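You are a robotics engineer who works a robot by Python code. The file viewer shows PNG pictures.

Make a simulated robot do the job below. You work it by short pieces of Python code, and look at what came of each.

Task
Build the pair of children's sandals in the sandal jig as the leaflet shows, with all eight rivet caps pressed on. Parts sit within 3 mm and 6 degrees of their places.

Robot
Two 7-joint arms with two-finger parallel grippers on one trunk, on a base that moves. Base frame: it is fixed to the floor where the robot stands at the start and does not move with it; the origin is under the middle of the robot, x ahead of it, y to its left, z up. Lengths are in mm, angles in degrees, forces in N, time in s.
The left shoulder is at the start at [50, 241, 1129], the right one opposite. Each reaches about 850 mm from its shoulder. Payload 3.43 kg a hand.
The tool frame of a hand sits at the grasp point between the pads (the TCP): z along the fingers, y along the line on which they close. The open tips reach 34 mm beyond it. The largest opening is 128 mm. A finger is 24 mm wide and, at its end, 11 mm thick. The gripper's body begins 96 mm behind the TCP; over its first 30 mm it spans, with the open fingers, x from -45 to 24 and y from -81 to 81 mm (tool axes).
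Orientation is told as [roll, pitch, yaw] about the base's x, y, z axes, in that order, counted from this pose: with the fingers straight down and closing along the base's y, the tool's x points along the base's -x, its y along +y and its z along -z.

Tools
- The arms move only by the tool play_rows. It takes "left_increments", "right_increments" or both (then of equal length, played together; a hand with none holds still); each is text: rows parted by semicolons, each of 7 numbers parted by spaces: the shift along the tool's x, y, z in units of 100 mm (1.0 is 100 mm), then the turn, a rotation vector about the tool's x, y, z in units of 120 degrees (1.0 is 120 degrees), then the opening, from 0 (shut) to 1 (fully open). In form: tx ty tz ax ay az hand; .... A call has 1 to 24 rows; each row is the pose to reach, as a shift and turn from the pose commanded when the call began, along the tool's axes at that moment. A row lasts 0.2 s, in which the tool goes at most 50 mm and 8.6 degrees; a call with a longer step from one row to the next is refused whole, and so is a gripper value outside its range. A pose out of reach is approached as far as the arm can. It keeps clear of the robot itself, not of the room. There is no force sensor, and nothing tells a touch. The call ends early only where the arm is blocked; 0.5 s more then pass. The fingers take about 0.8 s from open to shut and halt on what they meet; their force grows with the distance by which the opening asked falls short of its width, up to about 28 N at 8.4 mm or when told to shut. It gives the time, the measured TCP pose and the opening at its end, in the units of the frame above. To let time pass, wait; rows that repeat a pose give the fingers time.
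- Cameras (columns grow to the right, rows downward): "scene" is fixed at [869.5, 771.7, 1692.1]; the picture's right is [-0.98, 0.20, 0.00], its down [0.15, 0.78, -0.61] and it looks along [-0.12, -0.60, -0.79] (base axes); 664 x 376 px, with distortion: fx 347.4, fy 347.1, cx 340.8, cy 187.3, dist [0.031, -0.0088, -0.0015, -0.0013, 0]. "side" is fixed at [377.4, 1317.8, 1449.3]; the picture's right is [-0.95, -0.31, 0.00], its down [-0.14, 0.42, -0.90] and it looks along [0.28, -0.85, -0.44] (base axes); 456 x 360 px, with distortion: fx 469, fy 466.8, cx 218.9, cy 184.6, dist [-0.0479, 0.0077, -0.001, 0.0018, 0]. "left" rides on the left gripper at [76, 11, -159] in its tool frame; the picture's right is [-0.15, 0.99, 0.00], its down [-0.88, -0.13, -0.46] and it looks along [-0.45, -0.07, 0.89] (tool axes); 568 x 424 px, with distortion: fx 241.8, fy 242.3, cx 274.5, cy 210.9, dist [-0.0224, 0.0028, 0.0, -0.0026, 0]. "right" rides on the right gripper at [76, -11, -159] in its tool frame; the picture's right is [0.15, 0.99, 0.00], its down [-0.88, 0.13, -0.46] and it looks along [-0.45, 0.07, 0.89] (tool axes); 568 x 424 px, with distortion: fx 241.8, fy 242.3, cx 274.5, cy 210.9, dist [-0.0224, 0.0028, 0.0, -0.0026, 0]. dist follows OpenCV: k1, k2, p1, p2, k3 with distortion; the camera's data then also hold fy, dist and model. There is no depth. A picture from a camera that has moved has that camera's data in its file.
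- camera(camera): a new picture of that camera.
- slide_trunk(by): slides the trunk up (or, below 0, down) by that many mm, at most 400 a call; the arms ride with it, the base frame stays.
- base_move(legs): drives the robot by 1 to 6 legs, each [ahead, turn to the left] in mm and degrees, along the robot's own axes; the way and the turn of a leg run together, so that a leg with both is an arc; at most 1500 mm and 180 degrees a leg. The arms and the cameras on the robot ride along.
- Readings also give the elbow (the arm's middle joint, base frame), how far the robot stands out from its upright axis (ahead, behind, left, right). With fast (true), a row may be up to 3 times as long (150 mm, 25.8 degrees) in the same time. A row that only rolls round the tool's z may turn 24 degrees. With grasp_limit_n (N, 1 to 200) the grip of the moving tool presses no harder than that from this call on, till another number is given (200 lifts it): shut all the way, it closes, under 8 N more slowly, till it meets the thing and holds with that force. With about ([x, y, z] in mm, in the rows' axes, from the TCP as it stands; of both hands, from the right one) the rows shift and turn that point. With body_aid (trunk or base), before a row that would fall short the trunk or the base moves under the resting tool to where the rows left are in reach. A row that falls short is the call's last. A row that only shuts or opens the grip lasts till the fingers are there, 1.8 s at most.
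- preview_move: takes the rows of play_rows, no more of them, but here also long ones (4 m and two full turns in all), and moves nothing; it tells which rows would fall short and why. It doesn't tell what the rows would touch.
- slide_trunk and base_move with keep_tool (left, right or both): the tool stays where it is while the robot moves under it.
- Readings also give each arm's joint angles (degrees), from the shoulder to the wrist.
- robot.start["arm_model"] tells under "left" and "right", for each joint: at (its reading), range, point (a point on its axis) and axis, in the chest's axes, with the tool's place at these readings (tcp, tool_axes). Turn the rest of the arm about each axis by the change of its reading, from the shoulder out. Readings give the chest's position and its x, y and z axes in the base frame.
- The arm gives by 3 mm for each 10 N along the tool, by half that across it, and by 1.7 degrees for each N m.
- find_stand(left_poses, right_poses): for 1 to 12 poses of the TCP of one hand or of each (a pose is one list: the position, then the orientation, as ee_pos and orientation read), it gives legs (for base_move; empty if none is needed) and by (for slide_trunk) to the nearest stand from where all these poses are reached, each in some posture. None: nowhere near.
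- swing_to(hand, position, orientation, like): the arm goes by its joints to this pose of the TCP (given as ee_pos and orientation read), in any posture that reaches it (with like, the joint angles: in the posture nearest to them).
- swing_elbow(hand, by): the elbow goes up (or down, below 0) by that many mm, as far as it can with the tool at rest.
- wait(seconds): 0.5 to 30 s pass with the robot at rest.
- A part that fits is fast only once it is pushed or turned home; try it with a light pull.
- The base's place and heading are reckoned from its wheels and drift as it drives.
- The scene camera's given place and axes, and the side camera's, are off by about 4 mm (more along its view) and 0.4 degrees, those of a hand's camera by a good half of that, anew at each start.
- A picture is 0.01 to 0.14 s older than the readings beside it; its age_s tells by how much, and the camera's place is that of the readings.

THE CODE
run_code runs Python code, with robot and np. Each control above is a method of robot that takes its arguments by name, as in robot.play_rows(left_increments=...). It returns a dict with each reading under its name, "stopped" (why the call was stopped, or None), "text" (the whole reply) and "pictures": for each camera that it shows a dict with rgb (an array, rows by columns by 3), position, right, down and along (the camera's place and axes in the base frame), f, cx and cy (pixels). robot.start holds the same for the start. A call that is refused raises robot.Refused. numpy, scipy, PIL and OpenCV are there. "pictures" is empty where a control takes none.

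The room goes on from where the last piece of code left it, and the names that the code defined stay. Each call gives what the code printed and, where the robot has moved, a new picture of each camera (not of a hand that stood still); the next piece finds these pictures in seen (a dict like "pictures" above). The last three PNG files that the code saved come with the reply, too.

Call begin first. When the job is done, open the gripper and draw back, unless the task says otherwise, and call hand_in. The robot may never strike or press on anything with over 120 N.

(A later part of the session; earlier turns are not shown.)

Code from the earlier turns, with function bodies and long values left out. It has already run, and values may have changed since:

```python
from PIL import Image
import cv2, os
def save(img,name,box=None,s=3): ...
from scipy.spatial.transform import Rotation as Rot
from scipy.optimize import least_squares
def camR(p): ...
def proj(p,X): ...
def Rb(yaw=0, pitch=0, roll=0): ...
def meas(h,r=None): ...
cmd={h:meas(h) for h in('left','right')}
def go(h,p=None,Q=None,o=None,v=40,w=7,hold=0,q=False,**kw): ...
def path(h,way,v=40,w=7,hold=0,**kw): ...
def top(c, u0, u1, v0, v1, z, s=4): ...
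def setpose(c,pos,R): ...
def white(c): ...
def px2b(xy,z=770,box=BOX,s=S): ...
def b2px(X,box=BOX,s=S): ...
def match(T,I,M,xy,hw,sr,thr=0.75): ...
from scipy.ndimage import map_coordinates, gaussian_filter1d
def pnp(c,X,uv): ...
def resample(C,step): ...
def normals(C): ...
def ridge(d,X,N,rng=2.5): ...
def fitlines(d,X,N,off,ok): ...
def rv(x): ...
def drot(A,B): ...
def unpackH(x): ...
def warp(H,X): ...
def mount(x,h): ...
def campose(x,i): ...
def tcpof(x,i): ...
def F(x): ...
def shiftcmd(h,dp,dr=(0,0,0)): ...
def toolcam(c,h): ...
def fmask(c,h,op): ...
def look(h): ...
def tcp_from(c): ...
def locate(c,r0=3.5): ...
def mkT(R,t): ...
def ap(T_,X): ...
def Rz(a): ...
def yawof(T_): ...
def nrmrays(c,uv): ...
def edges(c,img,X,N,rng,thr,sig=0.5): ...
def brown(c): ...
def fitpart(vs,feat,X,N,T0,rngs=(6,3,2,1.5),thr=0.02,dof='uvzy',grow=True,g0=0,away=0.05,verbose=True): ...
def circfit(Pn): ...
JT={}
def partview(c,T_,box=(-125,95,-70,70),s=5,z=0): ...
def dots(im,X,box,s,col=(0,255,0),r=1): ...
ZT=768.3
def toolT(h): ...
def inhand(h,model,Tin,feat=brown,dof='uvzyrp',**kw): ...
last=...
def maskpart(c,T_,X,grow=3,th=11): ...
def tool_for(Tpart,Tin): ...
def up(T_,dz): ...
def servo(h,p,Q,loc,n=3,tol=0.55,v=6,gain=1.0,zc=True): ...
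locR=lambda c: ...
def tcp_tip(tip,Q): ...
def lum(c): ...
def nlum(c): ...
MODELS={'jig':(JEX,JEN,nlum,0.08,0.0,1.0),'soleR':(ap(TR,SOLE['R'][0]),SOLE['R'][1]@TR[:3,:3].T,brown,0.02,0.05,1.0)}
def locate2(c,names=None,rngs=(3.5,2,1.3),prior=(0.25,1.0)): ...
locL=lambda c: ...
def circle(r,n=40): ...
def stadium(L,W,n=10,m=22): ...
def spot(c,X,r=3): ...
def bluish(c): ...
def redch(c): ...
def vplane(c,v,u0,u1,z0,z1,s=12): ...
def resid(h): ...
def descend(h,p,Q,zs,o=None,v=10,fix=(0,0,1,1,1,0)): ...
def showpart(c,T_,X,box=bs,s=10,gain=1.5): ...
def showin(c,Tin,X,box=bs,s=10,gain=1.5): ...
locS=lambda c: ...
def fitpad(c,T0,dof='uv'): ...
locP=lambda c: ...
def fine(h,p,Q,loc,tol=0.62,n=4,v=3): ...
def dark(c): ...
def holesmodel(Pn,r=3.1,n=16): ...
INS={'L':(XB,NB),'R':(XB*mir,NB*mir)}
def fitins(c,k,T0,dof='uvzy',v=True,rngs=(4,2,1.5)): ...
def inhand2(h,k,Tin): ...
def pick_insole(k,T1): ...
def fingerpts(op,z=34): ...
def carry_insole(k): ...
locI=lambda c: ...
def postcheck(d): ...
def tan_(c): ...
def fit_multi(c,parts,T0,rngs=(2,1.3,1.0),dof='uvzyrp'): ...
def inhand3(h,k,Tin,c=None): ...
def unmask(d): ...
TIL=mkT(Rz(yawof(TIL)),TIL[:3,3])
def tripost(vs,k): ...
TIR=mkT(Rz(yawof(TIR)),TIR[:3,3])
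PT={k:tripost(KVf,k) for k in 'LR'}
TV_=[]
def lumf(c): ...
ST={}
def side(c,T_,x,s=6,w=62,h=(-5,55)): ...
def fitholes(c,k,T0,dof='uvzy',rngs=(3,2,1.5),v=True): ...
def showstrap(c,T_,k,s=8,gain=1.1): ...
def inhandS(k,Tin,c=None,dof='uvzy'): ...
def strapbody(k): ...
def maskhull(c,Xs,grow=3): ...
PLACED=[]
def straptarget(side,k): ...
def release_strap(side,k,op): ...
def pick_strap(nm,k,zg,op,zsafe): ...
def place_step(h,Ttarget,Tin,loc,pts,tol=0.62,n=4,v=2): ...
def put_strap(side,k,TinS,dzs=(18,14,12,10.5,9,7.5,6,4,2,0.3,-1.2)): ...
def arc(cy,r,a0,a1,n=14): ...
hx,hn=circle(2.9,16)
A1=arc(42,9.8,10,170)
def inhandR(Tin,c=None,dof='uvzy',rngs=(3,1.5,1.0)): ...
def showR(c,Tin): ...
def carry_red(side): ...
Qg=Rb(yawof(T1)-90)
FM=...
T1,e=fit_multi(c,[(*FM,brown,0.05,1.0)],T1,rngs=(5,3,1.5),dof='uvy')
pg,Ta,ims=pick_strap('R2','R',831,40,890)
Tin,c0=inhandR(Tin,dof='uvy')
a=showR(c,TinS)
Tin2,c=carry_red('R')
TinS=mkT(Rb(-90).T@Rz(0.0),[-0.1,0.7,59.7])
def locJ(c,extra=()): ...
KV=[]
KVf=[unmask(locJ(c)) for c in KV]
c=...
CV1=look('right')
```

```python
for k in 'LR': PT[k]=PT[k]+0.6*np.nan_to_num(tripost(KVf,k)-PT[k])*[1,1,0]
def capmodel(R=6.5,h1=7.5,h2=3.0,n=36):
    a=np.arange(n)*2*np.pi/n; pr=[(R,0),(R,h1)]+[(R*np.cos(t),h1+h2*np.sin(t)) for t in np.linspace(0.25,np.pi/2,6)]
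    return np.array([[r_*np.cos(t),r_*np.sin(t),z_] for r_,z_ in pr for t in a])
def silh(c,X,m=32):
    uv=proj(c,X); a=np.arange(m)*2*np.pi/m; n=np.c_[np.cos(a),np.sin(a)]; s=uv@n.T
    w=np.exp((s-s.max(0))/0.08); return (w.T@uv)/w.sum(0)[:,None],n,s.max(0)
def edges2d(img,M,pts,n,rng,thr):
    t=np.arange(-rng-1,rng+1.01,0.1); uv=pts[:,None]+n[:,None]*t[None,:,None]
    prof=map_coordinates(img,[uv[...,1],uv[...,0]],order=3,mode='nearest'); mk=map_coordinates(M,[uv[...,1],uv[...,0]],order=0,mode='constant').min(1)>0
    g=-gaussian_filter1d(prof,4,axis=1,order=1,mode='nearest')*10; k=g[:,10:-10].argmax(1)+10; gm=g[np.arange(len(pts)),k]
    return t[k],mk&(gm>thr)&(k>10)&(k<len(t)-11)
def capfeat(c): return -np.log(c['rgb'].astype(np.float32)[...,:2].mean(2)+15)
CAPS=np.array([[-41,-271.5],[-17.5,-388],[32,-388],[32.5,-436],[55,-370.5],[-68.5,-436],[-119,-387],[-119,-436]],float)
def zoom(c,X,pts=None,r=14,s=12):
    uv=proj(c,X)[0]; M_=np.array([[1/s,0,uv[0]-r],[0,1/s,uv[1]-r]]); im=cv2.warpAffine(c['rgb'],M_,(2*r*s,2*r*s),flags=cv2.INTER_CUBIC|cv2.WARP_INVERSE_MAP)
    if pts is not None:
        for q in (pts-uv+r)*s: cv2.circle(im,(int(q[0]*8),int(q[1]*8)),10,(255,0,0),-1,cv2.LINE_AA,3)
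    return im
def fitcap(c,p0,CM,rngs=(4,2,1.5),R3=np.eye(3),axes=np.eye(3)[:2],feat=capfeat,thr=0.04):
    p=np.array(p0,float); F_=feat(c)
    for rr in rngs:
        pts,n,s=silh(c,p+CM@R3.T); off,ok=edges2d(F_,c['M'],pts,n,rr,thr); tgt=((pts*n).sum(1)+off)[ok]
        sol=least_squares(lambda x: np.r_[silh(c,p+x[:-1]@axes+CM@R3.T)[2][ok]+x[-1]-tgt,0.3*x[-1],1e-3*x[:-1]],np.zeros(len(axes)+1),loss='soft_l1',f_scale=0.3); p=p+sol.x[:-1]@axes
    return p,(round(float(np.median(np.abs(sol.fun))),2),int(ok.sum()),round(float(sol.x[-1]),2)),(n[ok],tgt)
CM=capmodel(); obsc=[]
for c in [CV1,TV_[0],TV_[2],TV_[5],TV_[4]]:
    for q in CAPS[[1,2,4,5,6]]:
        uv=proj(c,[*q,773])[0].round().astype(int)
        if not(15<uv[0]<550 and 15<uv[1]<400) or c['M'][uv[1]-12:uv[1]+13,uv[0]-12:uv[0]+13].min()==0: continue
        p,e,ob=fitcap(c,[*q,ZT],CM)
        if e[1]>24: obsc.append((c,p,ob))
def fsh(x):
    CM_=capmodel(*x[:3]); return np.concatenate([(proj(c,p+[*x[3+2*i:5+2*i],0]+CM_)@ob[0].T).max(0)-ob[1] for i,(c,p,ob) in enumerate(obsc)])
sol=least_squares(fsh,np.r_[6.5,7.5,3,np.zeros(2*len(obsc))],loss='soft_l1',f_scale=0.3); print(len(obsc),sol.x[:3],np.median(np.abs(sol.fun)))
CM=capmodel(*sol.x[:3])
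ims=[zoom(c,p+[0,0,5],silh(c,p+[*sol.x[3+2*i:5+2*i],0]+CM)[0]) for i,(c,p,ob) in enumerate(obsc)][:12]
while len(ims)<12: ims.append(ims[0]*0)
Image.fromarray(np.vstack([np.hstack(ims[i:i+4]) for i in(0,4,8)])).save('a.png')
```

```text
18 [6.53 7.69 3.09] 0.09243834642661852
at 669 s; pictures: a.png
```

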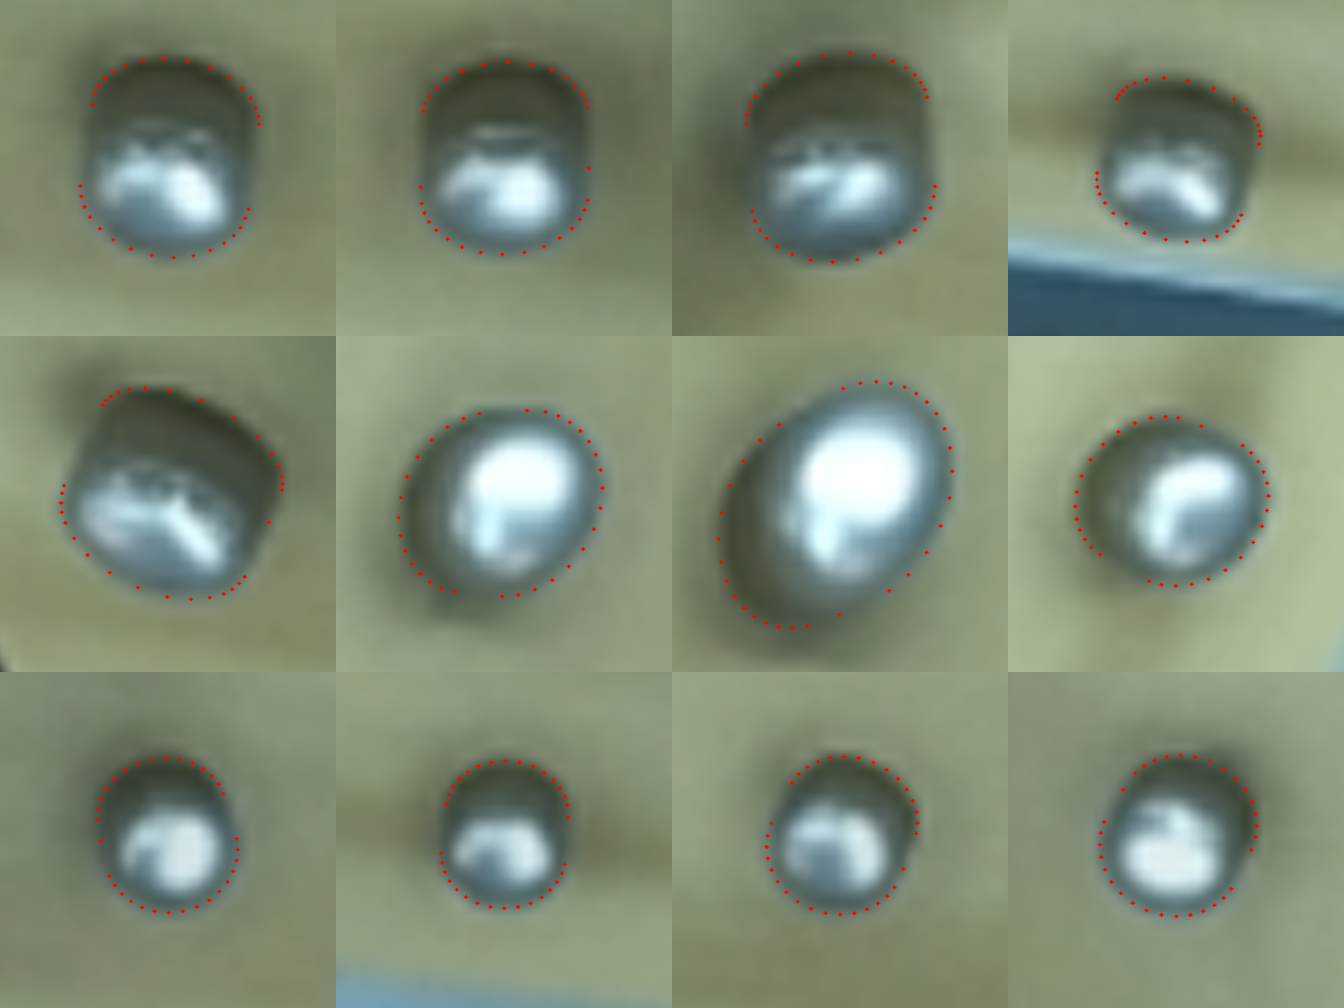

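```python
FLIP=np.diag([1,-1,-1.])
def capzoom(c,pin,s=12,r=16): 
    tc=toolcam(c,'right'); return np.clip(zoom(tc,pin+[0,0,-5],silh(tc,pin+CM@FLIP)[0],r,s)*1.25,0,255).astype(np.uint8)
def pick_cap(i,xo,zsafe=850):
    """xo: the cap's place along the tool's x"""
    Q=Rb(-90); q=CAPS[i]; tp=lambda q: np.r_[q[0]-0.5,q[1]-xo,ZT+34+1.8]
    p=cmd['right'][0]; go('right',[p[0],p[1],max(p[2],zsafe)],q=True)
    go('right',np.r_[tp(q)[:2],cmd['right'][0][2]],Q,o=26/128,q=True)
    descend('right',tp(q),Q,[34,28,23,19,16],v=25)
    c=look('right'); pc,e,_=fitcap(c,[*q,ZT],CM,rngs=(6,3,1.5)); print('cap',pc,e); a=zoom(c,pc+[0,0,5],silh(c,pc+CM)[0],16)
    assert e[1]>=24 and e[0]<0.35
    go('right',tp(pc),v=5,hold=1,q=True); zr=resid('right')[2]
    c=look('right'); pc,e,_=fitcap(c,pc,CM,rngs=(3,2,1.5)); pin=ap(np.linalg.inv(toolT('right')),pc); print('before closing',pin,e,'z read %.1f'%zr); b=capzoom(c,pin)
    go('right',o=0,hold=3,q=True); c0=look('right'); pin[1]=0.5
    go('right',tp(pc)+[0,0,4],v=3,hold=1,q=True); go('right',tp(pc)+[0,0,16],v=5,hold=1,q=True); c1=look('right'); print('open',c0['open'],c1['open'])
    return pin,c0,c1,[a,b,capzoom(c0,pin),capzoom(c1,pin)]
go('right',[-30,-300,860],Rb(-90),q=True)
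pin,c0,c1,ims=pick_cap(0,5.5)
Image.fromarray(np.hstack(ims)).save('a.png')
```

```text
reading offset [ 2.37  0.   -0.58  0.04 -0.14  0.3 ]
cap [ -44.11 -271.31  768.3 ] (0.04, 25, 0.02)
before closing [ 5.14 -0.23 35.8 ] (0.23, 21, 0.5) z read 0.8
open 12.1 12.1
at 679 s; pictures: scene, right, side, a.png
```

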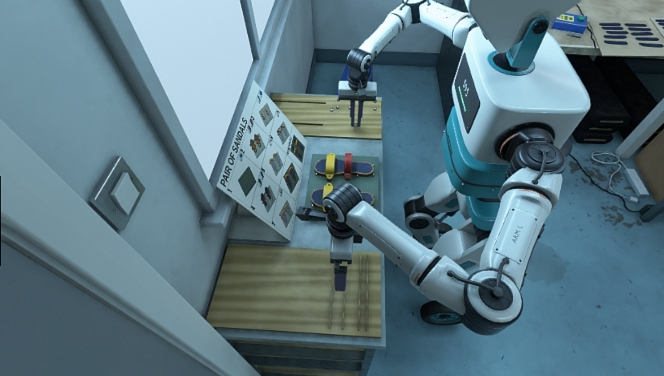

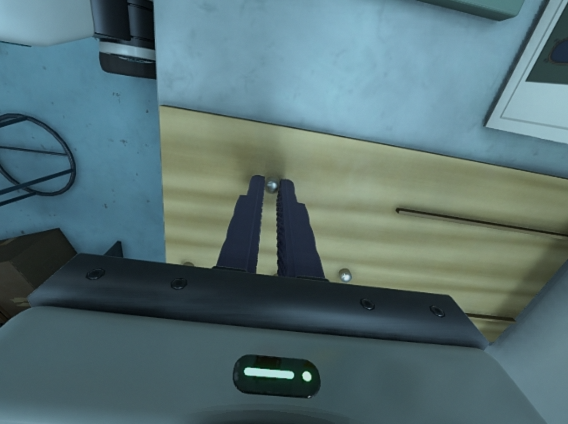

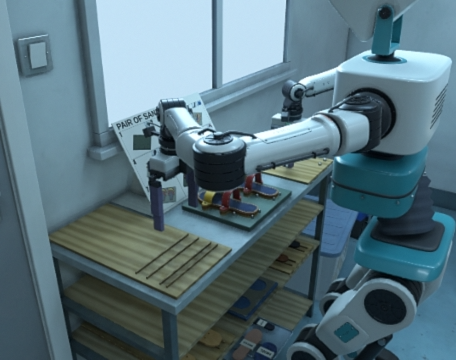

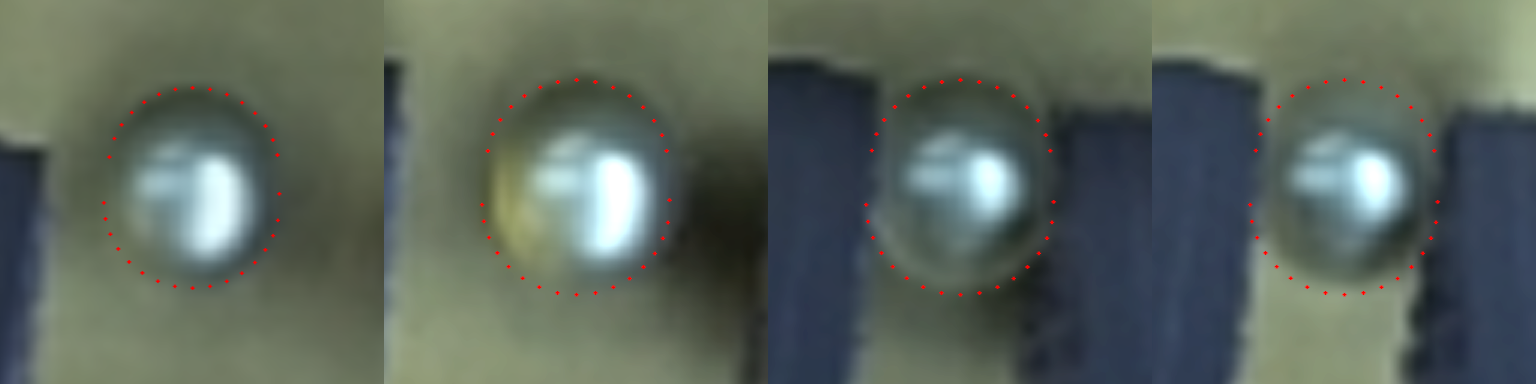

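```python
go('right',[-44,-185,822],v=12,hold=1,q=True); c2=look('right')
go('right',[-44,-185,850],v=12,hold=1,q=True)
go('right',[-85,-112,850],v=12,hold=1,q=True); c3=look('right')
def capzoom(c,pin,s=12,r=16,gain=1.25): 
    tc=toolcam(c,'right'); return np.clip(zoom(tc,pin+[0,0,-5],silh(tc,pin+CM@FLIP)[0],r,s)*gain,0,255).astype(np.uint8)
Image.fromarray(np.hstack([capzoom(c_,pin,16,14,1.5) for c_ in(c1,c2,c3)])).save('a.png'); print(c3['open'])
```

```text
11.5
at 684 s; pictures: scene, right, side, a.png
```

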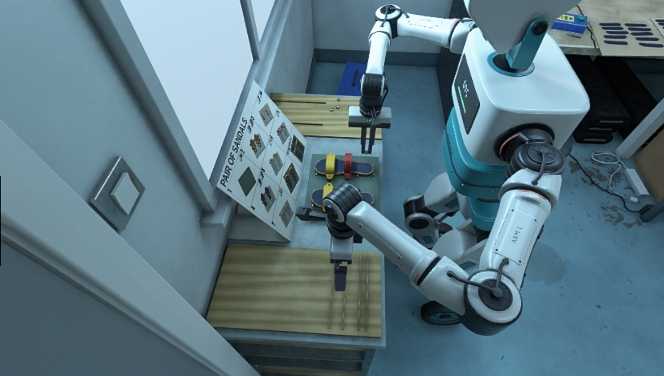

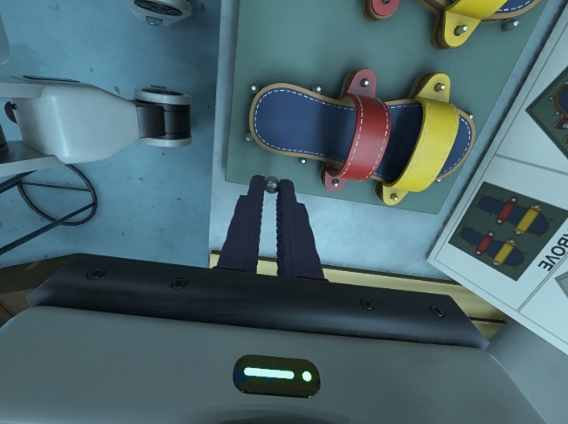

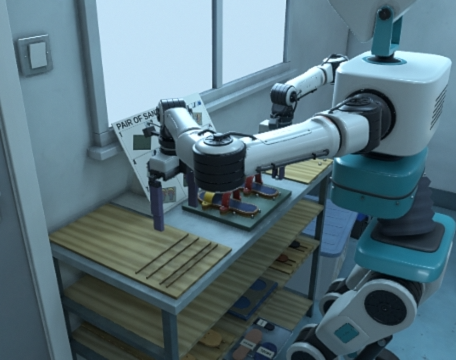

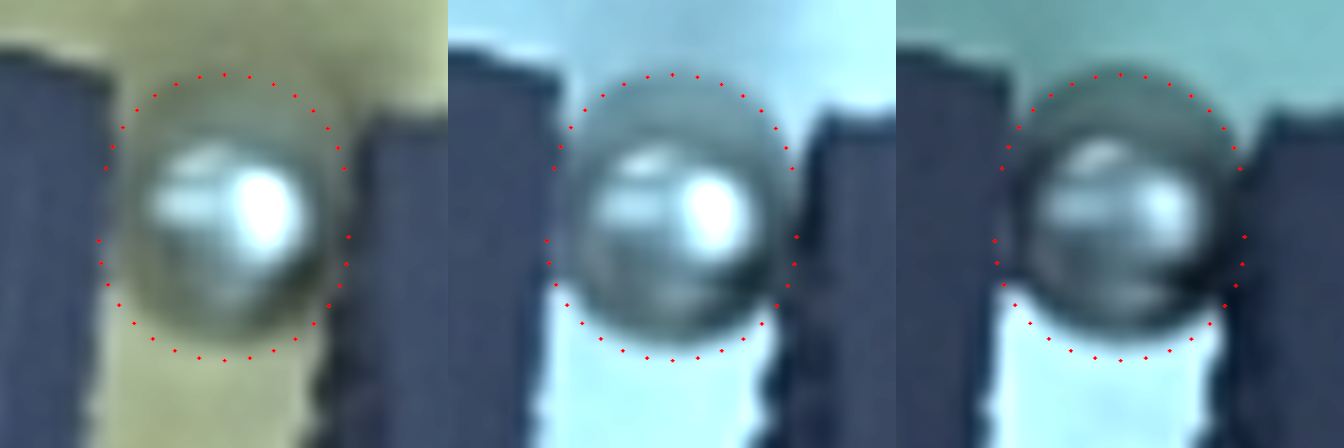

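```python
def fitcap_in(c,pin):
    tc=toolcam(c,'right'); F_=-np.log(c['rgb'].astype(np.float32).mean(2)+40); p=pin.copy(); full=np.full_like(c['M'],255)
    for rr in(3,1.5):
        pts,n,s=silh(tc,p+CM@FLIP,64); sel=np.abs(n@[-0.12,0.993])>0.85; off,ok=edges2d(F_,full,pts,n,rr,0.03); ok&=sel; tgt=((pts*n).sum(1)+off)[ok]
        sol=least_squares(lambda x: np.r_[silh(tc,p+[x[0],0,0]+CM@FLIP,64)[2][ok]+x[1]-tgt,0.1*x[1]],np.zeros(2),loss='soft_l1',f_scale=0.3); p[0]+=sol.x[0]
    print('cap in hand',p,'grow px %.2f'%sol.x[1],'n',ok.sum(),'open',c['open']); return p
pin2=fitcap_in(c2,pin); fitcap_in(c3,pin)
ZF=796.4
def captarget(X,zb): return mkT(np.eye(3),[X[0],X[1],zb])
def capTin(pin): return mkT(Rb(-90).T,pin)
X=PT['R'][3]; TinC=capTin(pin2); O3=np.zeros((1,3))
p,Q=tool_for(captarget(X,814),TinC); print(p)
go('right',[p[0],-112,850],v=15,q=True)
d=servo('right',p,Q,locJ,n=2,v=5,gain=0.8); ims=[]
for zb in [809,806,804.5,803,801.5,800]:
    d,e=place_step('right',captarget(X,zb),TinC,locJ,O3,n=4 if zb>805 else 2,tol=0.62 if zb>805 else 0.75); ims.append(capzoom(d,pin2,8,20,1.5))
    if e[2]>1.8: break
Image.fromarray(np.hstack(ims[-4:])).save('a.png')
```

```text
cap in hand [ 5.67  0.5  35.8 ] grow px -0.31 n 22 open 12.1
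cap in hand [ 5.93  0.5  35.8 ] grow px -0.31 n 22 open 11.5
[ -24.9  -106.89  849.8 ]
  z 849.8 err [ 1.    0.29 -0.11] [ 0.09 -0.09  0.07] (0.111, [69, 90])
  z 849.8 err [-0.04  0.36 -0.8 ] [ 0.04 -0.01  0.18] (0.104, [67, 91])
  z 809.0 err [-0.22  0.19 -0.71] worst 0.29 [ 0.03 -0.01  0.16] (0.113, [66, 91])
  z 806.0 err [-0.07  0.29 -0.39] worst 0.30 [ 0.06 -0.03  0.17] (0.099, [66, 90])
  z 804.5 err [-0.01  0.31 -0.08] worst 0.31 [ 0.06 -0.04  0.17] (0.102, [66, 91])
  z 803.0 err [-0.86  0.38 -0.08] worst 0.94 [ 0.06 -0.03  0.15] (0.095, [65, 90])
  z 803.0 err [-0.29  0.36 -0.2 ] worst 0.46 [ 0.06 -0.02  0.19] (0.099, [66, 90])
  z 801.5 err [-0.17  0.09 -0.15] worst 0.19 [ 0.05 -0.02  0.15] (0.105, [66, 91])
  z 800.0 err [-0.12  0.1   0.19] worst 0.15 [ 0.07 -0.03  0.18] (0.101, [65, 91])
at 691 s; pictures: scene, right, side, a.png
```

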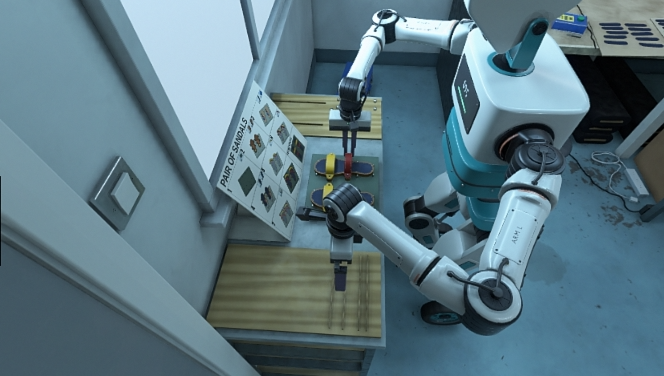

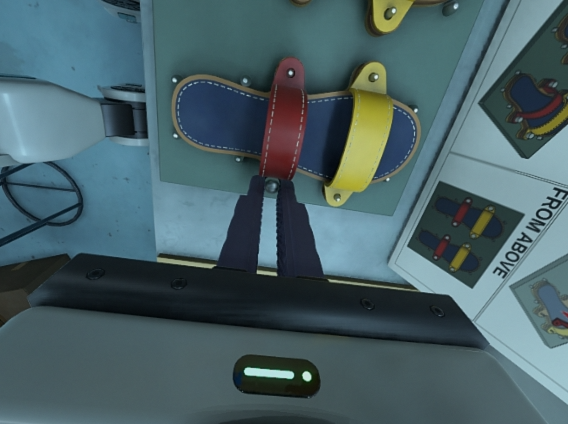

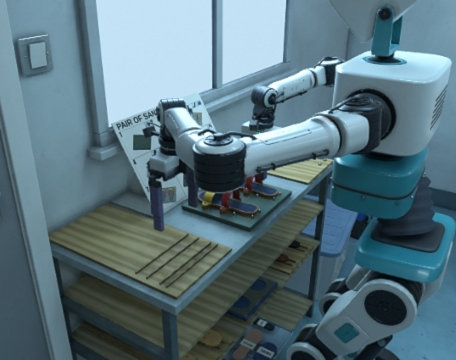

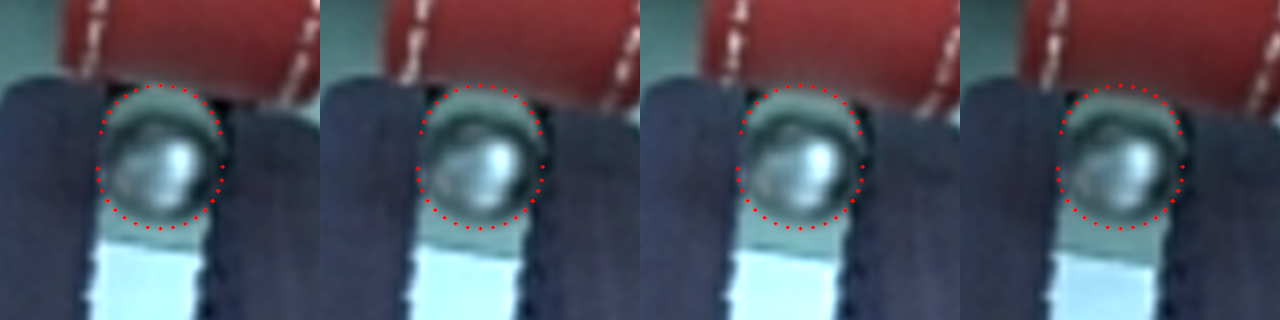

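```python
def press_steps(X,TinC,zs,pin):
    log=[];ims=[]
    for zb in zs:
        p,Q=tool_for(captarget(X,zb),TinC); go('right',p,Q,v=2,hold=2,q=True); c=look('right')
        c=setpose(c,c['position']+[0,0,(log[-1][1]-zb) if log and log[-1][1]-zb>1.5 else 0],camR(c))
        d=locJ(c); pt,Qt=tcp_from(d); b=ap(mkT(Qt,pt)@TinC,O3)[0]; log.append((zb,b[2]))
        print('aim %.1f  cap bottom %.2f  ~%.0f N'%(zb,b[2],(b[2]-zb)*3.33),'side',b[:2]-X[:2],'read z %.1f'%(meas('right')[0][2]-pin[2]),drot(Qt,Q),'open',c['open'],d['rms']); ims.append(capzoom(d,pin,8,20,1.5))
    return log,ims
log,ims=press_steps(X,TinC,[799,798,797,796,795,794,793,792],pin2)
Image.fromarray(np.vstack([np.hstack(ims[:4]),np.hstack(ims[4:])])).save('a.png')
```

```text
aim 799.0  cap bottom 799.12  ~0 N side [-0.15  0.12] read z 800.0 [ 0.06 -0.02  0.18] open 11.5 (0.095, [65, 91])
aim 798.0  cap bottom 798.07  ~0 N side [-0.16  0.14] read z 798.8 [ 0.06 -0.01  0.17] open 11.5 (0.098, [65, 91])
aim 797.0  cap bottom 797.03  ~0 N side [-0.18  0.17] read z 797.0 [ 0.06 -0.02  0.18] open 11.5 (0.09, [66, 90])
aim 796.0  cap bottom 796.68  ~2 N side [-0.15  0.24] read z 796.7 [ 0.1  -0.04  0.2 ] open 11.5 (0.095, [65, 89])
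aim 795.0  cap bottom 796.77  ~6 N side [-0.14  0.25] read z 796.7 [ 0.08 -0.04  0.2 ] open 11.5 (0.091, [65, 90])
aim 794.0  cap bottom 796.79  ~9 N side [-0.14  0.25] read z 796.6 [ 0.09 -0.04  0.2 ] open 11.5 (0.09, [65, 90])
aim 793.0  cap bottom 796.79  ~13 N side [-0.13  0.25] read z 796.6 [ 0.09 -0.04  0.2 ] open 11.5 (0.089, [65, 90])
aim 792.0  cap bottom 796.79  ~16 N side [-0.13  0.25] read z 796.6 [ 0.08 -0.04  0.2 ] open 11.5 (0.1, [65, 90])
at 697 s; pictures: scene, right, side, a.png
```

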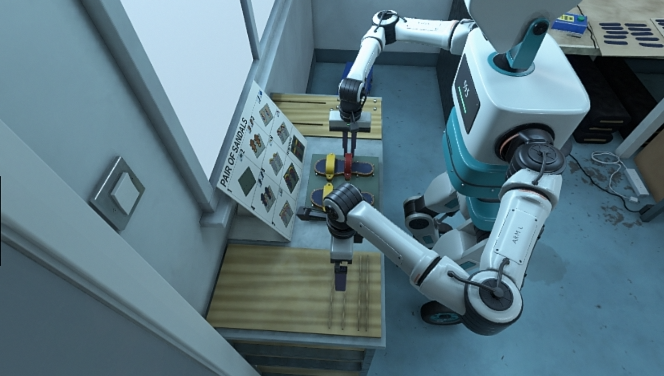

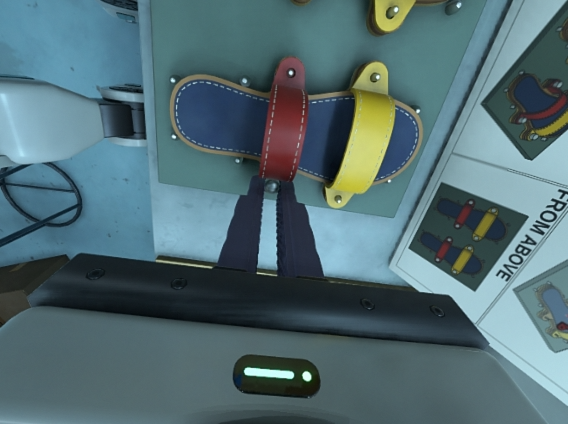

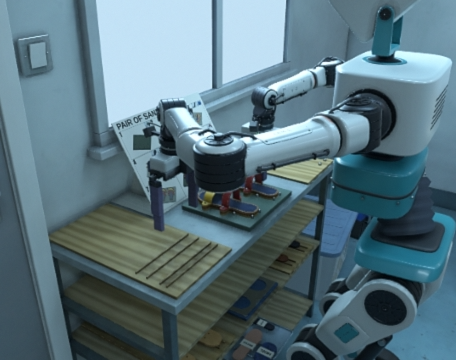

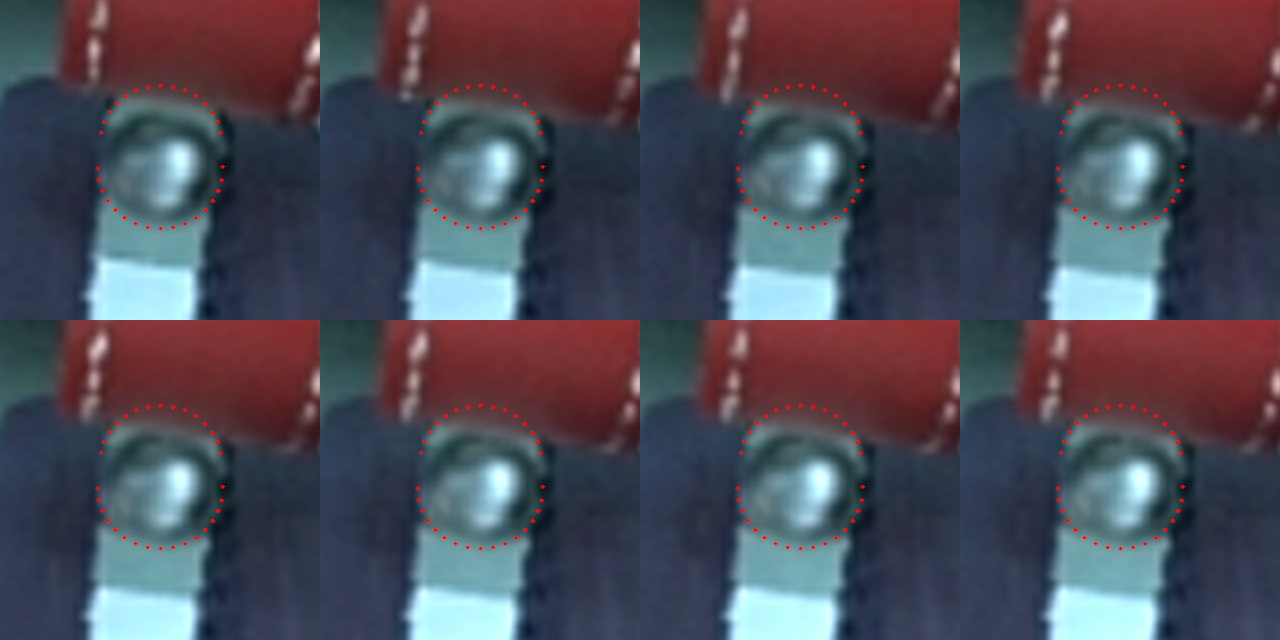

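```python
def pulltest(X,TinC,side,z0,lifts=(0,1,2,3)):
    ims=[]; out=[]
    for dz in lifts:
        p,Q=tool_for(captarget(X,z0+dz),TinC); go('right',p,Q,v=2,hold=2,q=True); c=look('right'); cm=maskhull(c,PLACED)
        T0={'L':TIL,'R':TIR}[side]; Tv=fitins(cm,side,T0,'uvzyrp',False,rngs=(3,2,1.5))
        rel=ap(np.linalg.inv(toolT('right'))@Tv@np.linalg.inv(T0),[X[0],X[1],ZF]); out.append(rel[2])
        print('lift',dz,'foot in tool frame',rel,'sandal rpy',Rot.from_matrix(Tv[:3,:3]).as_euler('xyz',degrees=True),'read z %.1f'%(meas('right')[0][2]-TinC[2,3]),'open',c['open']); ims.append(c['rgb'])
    return out,ims
out,ims=pulltest(X,TinC,'R',796.8)
a=np.abs(ims[0].astype(int)-ims[-1].astype(int)).clip(0,63).astype(np.uint8)*4
save(np.hstack([ims[-1][30:250,140:460],a[30:250,140:460]]),'a.png',None,2.2)
```

```text
lift 0 foot in tool frame [ 5.71  0.92 36.51] sandal rpy [-0.44 -0.16 -0.97] read z 797.3 open 11.5
lift 1 foot in tool frame [ 5.7   0.93 36.58] sandal rpy [-0.35 -0.14 -0.96] read z 797.3 open 11.5
lift 2 foot in tool frame [ 5.7   0.93 36.65] sandal rpy [-0.44 -0.11 -0.78] read z 798.2 open 11.5
lift 3 foot in tool frame [ 5.67  0.97 36.66] sandal rpy [-0.91  0.18 -0.84] read z 799.5 open 11.5
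at 700 s; pictures: scene, side, a.png
```

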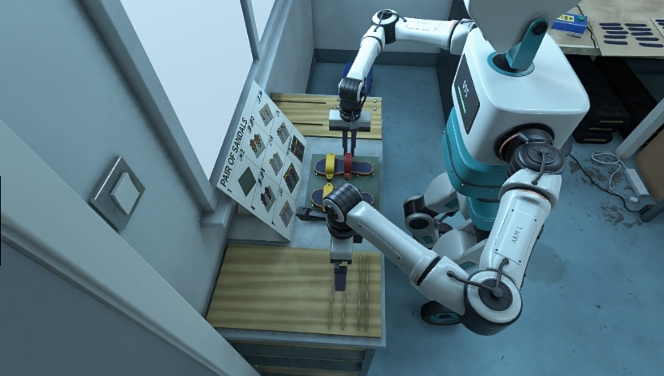

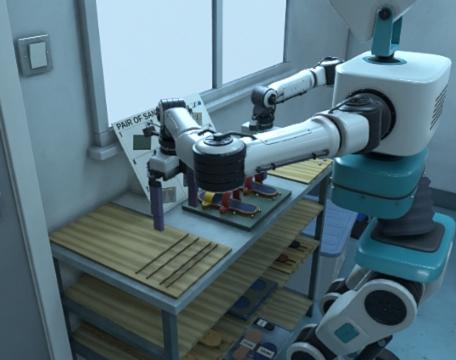

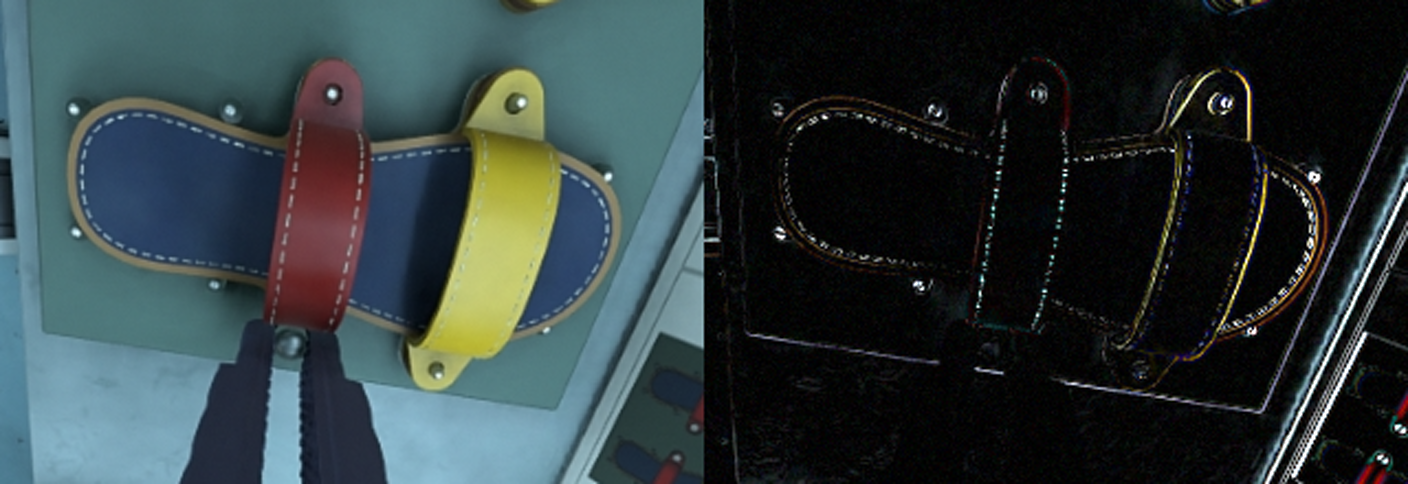

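```python
TI_={'L':TIL.copy(),'R':TIR.copy()}
PTL={k:ap(np.linalg.inv(TI_[k]),PT[k]) for k in 'LR'}
def update_side(side,cs):
    global TIL,TIR
    ds=[locJ(c) for c in cs]; Tn=fitpart(ds,bluish,*INS[side],TI_[side],rngs=(2.5,1.5),thr=0.05,away=2,dof='uvy',grow=False)[0]
    print(side,'moved',Tn[:3,3]-TI_[side][:3,3],'%.2f'%(yawof(Tn)-yawof(TI_[side])),'from jig place',Tn[:2,3]-JT[side][:2,3],'%.2f'%(yawof(Tn)-yawof(JT[side])))
    TI_[side]=Tn; TIL,TIR=TI_['L'],TI_['R']; PT[side]=ap(Tn,PTL[side]); MODELS['ins'+side]=(ap(Tn,INS[side][0]),INS[side][1]@Tn[:3,:3].T,bluish,0.05,2,1.0)
    return ds
def finish_cap(X,TinC,side,z0):
    for zb in [z0,z0-3,z0]:
        p,Q=tool_for(captarget(X,zb),TinC); go('right',p,Q,v=2,hold=1,q=True)
    go('right',o=22/128,hold=3,q=True)
    out=-np.sign(TinC[0,3])
    go('right',p+[0,0,14],v=5,q=True); go('right',p+[0,out*4,62],v=12,hold=1,q=True)
finish_cap(X,TinC,'R',796.8)
go('right',[-10,-150,894],o=70/128,hold=1,q=True); c=look('right')
ds=update_side('R',[c]); d=unmask(ds[0]); postcheck(d)
bR=(-60,70,-130,10); Image.fromarray(np.clip(top(d,*bR,800,7)*1.3,0,255).astype(np.uint8)).save('a.png')
```

```text
fit t [  6.07 -58.2  793.51] rpy [ 0.    0.   -0.79] grow 0.00 med 0.08 p90 0.18 n [94]
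R moved [0.04 0.04 0.  ] 0.01 from jig place [0.86 0.61] -0.21
R [ 36.68 -10.16 803.2 ] [-0.24 -0.2   0.  ]
R [  35.35 -105.8   803.2 ] [-0.33 -0.06  0.  ]
R [-23.21 -17.26 803.2 ] [-0.43 -0.28  0.  ]
at 707 s; pictures: scene, right, side, a.png
```

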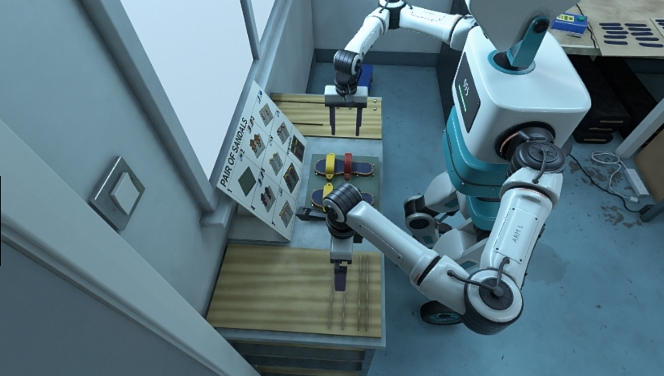

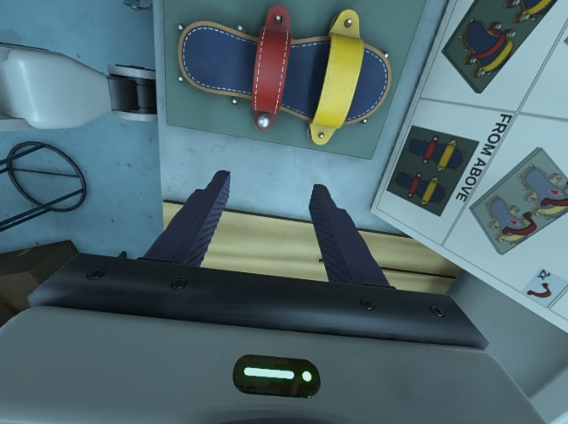

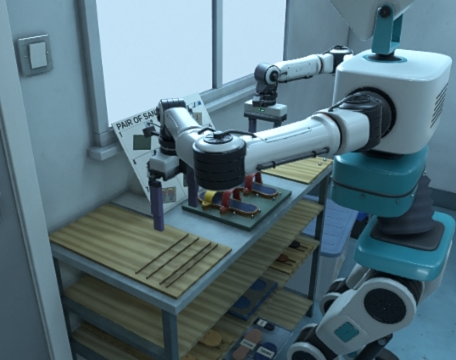

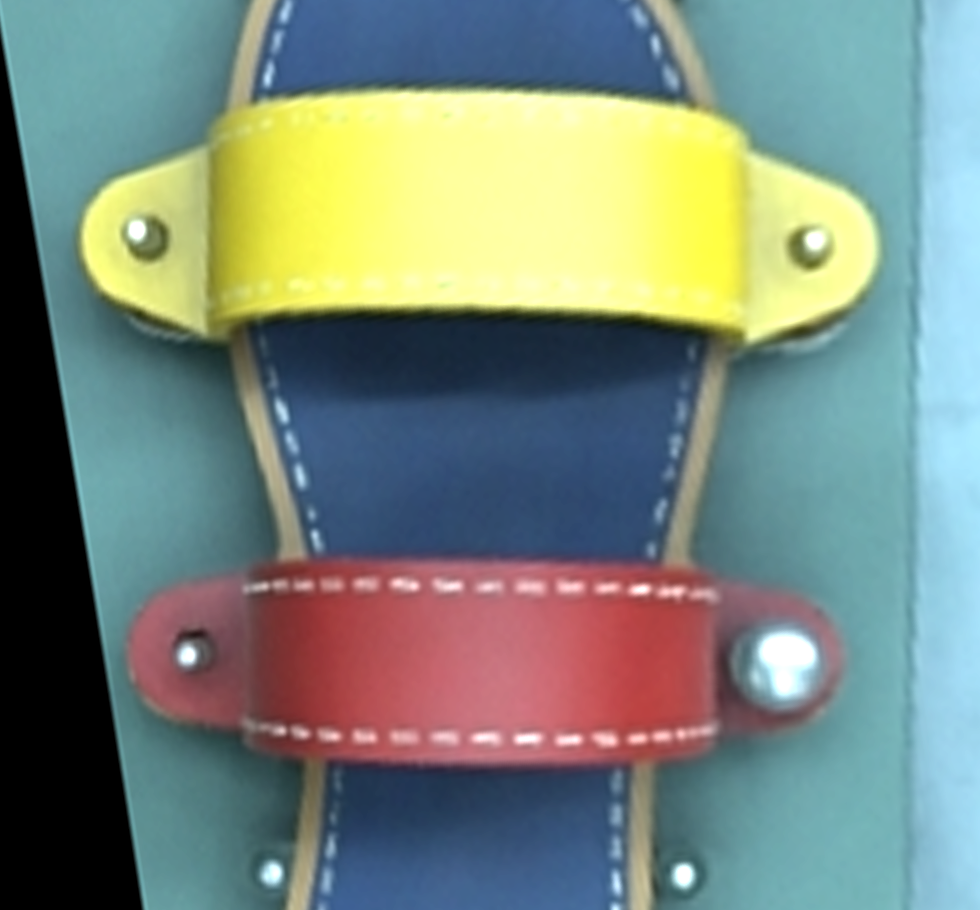

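```python
def fetch_cap(i,xo):
    Q=Rb(-90); q=CAPS[i]; tp=lambda q: np.r_[q[0]-0.5,q[1]-xo,ZT+34+1.8]
    p=cmd['right'][0]; go('right',[p[0],p[1],max(p[2],894)],q=True)
    go('right',[(p[0]+q[0])/2,-200,894],Q,o=26/128,q=True)
    go('right',np.r_[tp(q)[:2],850],Q,q=True)
    m=descend('right',tp(q),Q,[34,28,23,19,16],v=25,fix=(0.7,0.7,1,1,1,0))
    go('right',tp(q)+[0,0,16],hold=1,q=True)
    c=look('right'); pc,e,_=fitcap(c,[*q,ZT],CM,rngs=(5,3,1.5)); print('cap',pc,e); a=zoom(c,pc+[0,0,5],silh(c,pc+CM)[0],16)
    Image.fromarray(a).save('a.png'); assert e[1]>=20 and e[0]<0.35 and np.linalg.norm(pc[:2]-q)<5
    go('right',tp(pc),v=5,hold=1,q=True); zr=resid('right')[2]
    pin=ap(np.linalg.inv(toolT('right')),pc); pin[1]=0.5
    go('right',o=0,hold=3,q=True); c0=look('right')
    go('right',tp(pc)+[0,0,4],v=3,hold=1,q=True); go('right',tp(pc)+[0,0,18],v=5,hold=1,q=True); print('open',c0['open'],last['right_opening'],'z read %.1f'%zr)
    assert 10<last['right_opening']<14
    u=float(np.clip(pc[0],-85,40)); path('right',[([u,pc[1]+40,823],Q),([u,-185,823],Q)],v=14,hold=1)
    c2=look('right'); pin=fitcap_in(c2,pin); assert 10<c2['open']<14
    Image.fromarray(np.hstack([a,capzoom(c0,pin),capzoom(c2,pin,gain=1.3)])).save('b.png')
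    return pin
def set_cap(side,j,pin):
    X=PT[side][j]; TinC=capTin(pin); out=-np.sign(pin[0])
    assert out*(X[1]-TI_[side][1,3])>0 and 4.3<abs(pin[0])<7.5
    p,Q=tool_for(captarget(X,814),TinC); p0=cmd['right'][0]
    zt=850 if (side=='R' and out<0) else 892
    go('right',[p0[0],p0[1],zt],v=12,q=True); go('right',[p[0],p[1]+out*3,zt],v=15,q=True)
    loc=lambda c: (lambda d: dict(d,M0=c['M']))(locate2(maskhull(c,PLACED),['jig','ins'+side]))
    if zt>850: servo('right',[p[0],p[1]+out*3,875],Q,locJ,n=1,v=10); 
    d=servo('right',np.array([p[0],p[1]+out*1.5,856]),Q,locJ,n=2,v=8,gain=0.9); ims=[capzoom(d,pin,8,20,1.5)]
    assert 10<d['open']<14
    for zb in [810,806.5,804.5,803,801,799]:
        d,e=place_step('right',captarget(X,zb),TinC,loc,O3,n=4 if zb>805 else 2,tol=0.62 if zb>805 else 0.75); ims.append(capzoom(d,pin,8,20,1.5))
        if e[2]>1.8 or not 10<d['open']<14: Image.fromarray(np.hstack(ims[-4:])).save('a.png'); raise RuntimeError('held up')
    log,im2=press_steps(X,TinC,[797,795,792.5,790.5],pin); z0=log[-1][1]
    Image.fromarray(np.hstack([ims[0],ims[2],ims[-1],im2[-1]])).save('a.png')
    assert z0<797.8
    out_,_=pulltest(X,TinC,side,z0,(0,2,3.5))
    fast=out_[-1]-out_[0]<1.0; print('FAST' if fast else 'LOOSE'); assert fast
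    finish_cap(X,TinC,side,z0)
    p=cmd['right'][0]; go('right',[5,TI_[side][1,3]-70,894],o=80/128,hold=1,q=True)
    ds=update_side(side,[look('right')]); d=unmask(ds[0]); v0=TI_[side][1,3]
    Image.fromarray(np.clip(top(d,-50,60,v0-70,v0+70,800,5)*1.3,0,255).astype(np.uint8)).save('c.png')
pin=fetch_cap(2,5.5)
set_cap('R',1,pin)
```

```text
reading offset [2.21 0.82 0.86 0.02 0.   0.34]
cap [  31.08 -389.18  768.3 ] (0.14, 21, 0.55)
open 11.8 11.8 z read -0.7
right pos [  29.88 -184.45  823.2 ] err [-1.19  0.55  0.2 ] rpy [  0.1   0.1 -89.5] angerr [ 0.1 -0.1  0.5] open 11.8 t 720.9
cap in hand [ 5.85  0.5  35.8 ] grow px -0.14 n 22 open 11.8
  z 856.0 err [-1.98  0.32 -0.57] [-0.01 -0.05  0.23] (0.079, [76, 90])
  z 856.0 err [0.09 0.24 0.25] [0.03 0.02 0.24] (0.073, [73, 89])
  z 810.0 err [ 0.13  0.87 -0.26] worst 0.88 [-0.01 -0.01 -0.23] (0.084, [75, 90])
  z 810.0 err [ 0.33 -0.11 -0.35] worst 0.35 [-0.02 -0.03 -0.27] (0.082, [71, 90])
  z 806.5 err [-0.72 -1.1  -0.57] worst 1.32 [-0.03 -0.03 -0.24] (0.095, [66, 89])
  z 806.5 err [ 0.15 -0.11 -0.6 ] worst 0.18 [-0.03 -0.03 -0.25] (0.087, [73, 90])
  z 804.5 err [ 0.08 -0.14 -0.71] worst 0.16 [-0.04 -0.05 -0.26] (0.083, [70, 89])
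  z 803.0 err [ 0.02 -0.14 -0.32] worst 0.14 [-0.03 -0.02 -0.26] (0.081, [74, 89])
  z 801.0 err [ 0.   -0.21 -0.62] worst 0.21 [-0.05 -0.03 -0.25] (0.081, [72, 89])
  z 799.0 err [-0.05 -0.28 -0.75] worst 0.29 [-0.05 -0.04 -0.25] (0.081, [69, 89])
aim 797.0  cap bottom 796.12  ~-3 N side [-0.03 -0.25] read z 796.6 [-0.06 -0.06 -0.24] open 11.8 (0.086, [74, 89])
aim 795.0  cap bottom 794.89  ~-0 N side [-0.03 -0.29] read z 795.6 [-0.03 -0.01 -0.25] open 11.8 (0.086, [68, 87])
aim 792.5  cap bottom 794.82  ~8 N side [ 0.32 -0.26] read z 795.6 [-0.02 -0.   -0.23] open 11.8 (0.083, [66, 89])
aim 790.5  cap bottom 794.72  ~14 N side [ 0.35 -0.25] read z 795.5 [-0.03 -0.   -0.26] open 11.8 (0.093, [67, 89])
lift 0 foot in tool frame [ 5.94  0.36 33.95] sandal rpy [ 0.16 -0.18 -0.48] read z 795.6 open 11.8
lift 2 foot in tool frame [ 5.83  0.53 34.57] sandal rpy [-0.4  -0.14 -0.68] read z 796.8 open 11.8
lift 3.5 foot in tool frame [ 5.9   0.48 35.89] sandal rpy [-0.17 -0.26 -0.63] read z 798.2 open 11.8
LOOSE
Traceback (most recent call last):
  File "code99", line 43, in <module>
    set_cap('R',1,pin)
    ~~~~~~~^^^^^^^^^^^
  File "code99", line 37, in set_cap
    fast=out_[-1]-out_[0]<1.0; print('FAST' if fast else 'LOOSE'); assert fast
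                                                                          ^^^^
AssertionError
at 735 s; pictures: scene, right, side, b.png, a.png
```

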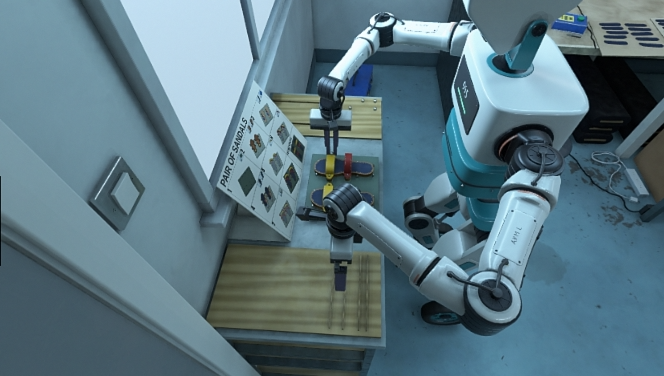

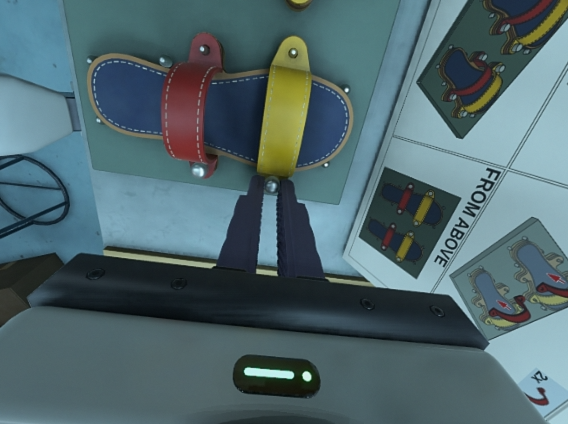

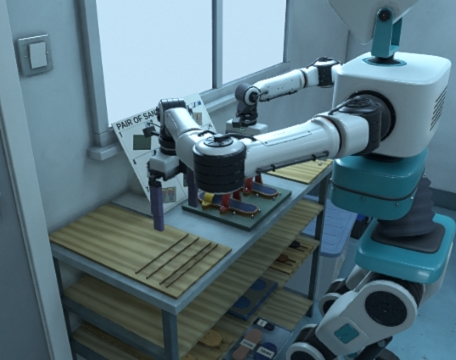

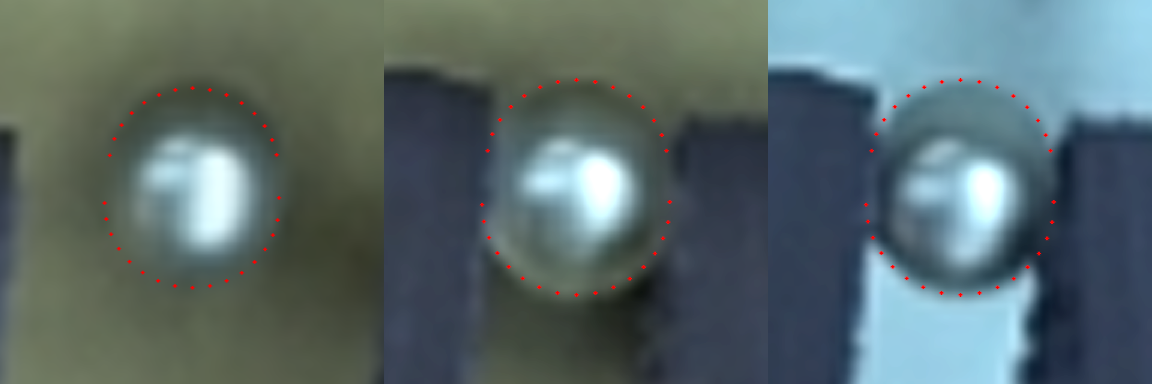

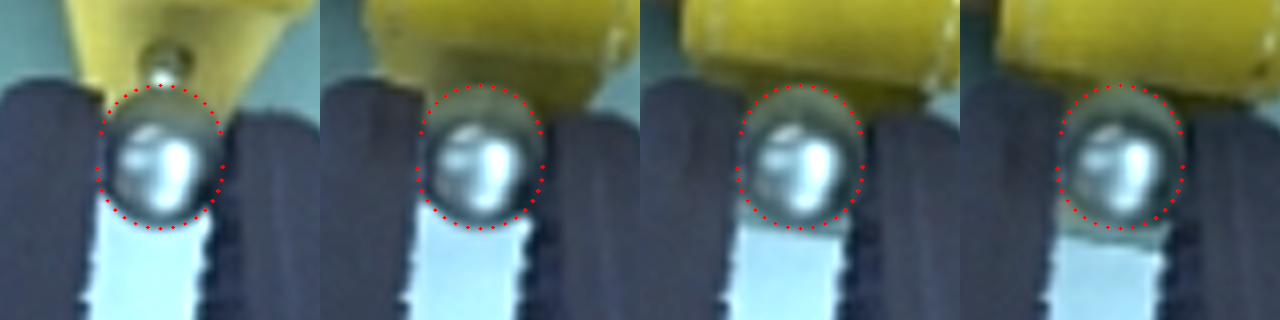

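```python
import inspect
print(cmd['right'], meas('right'), pin, PT, CM.min(0), CM.max(0))
X=PT['R'][1]; TinC=capTin(pin)
c=look('right'); Image.fromarray(capzoom(c,pin,14,30,1.4)).save('a.png'); save(c['rgb'],'b.png',s=2)
```

```text
(array([  34.85, -111.65,  834.02]), array([[-0.,  1.,  0.],
       [ 1.,  0.,  0.],
       [ 0.,  0., -1.]])) (array([  35.47, -111.96,  834.  ]), array([[ 0.,  1.,  0.],
       [ 1., -0., -0.],
       [-0.,  0., -1.]])) [ 5.85  0.5  35.8 ] {'L': array([[ 35.64,  27.45, 803.2 ],
       [ 36.45, 123.16, 803.2 ],
       [-24.08,  35.81, 803.2 ],
       [-23.53, 119.61, 803.2 ]]), 'R': array([[  36.68,  -10.16,  803.2 ],
       [  35.35, -105.8 ,  803.2 ],
       [ -23.21,  -17.26,  803.2 ],
       [ -24.36, -101.18,  803.2 ]])} [-6.53 -6.53  0.  ] [ 6.53  6.53 10.78]
at 735 s; pictures: a.png, b.png
```

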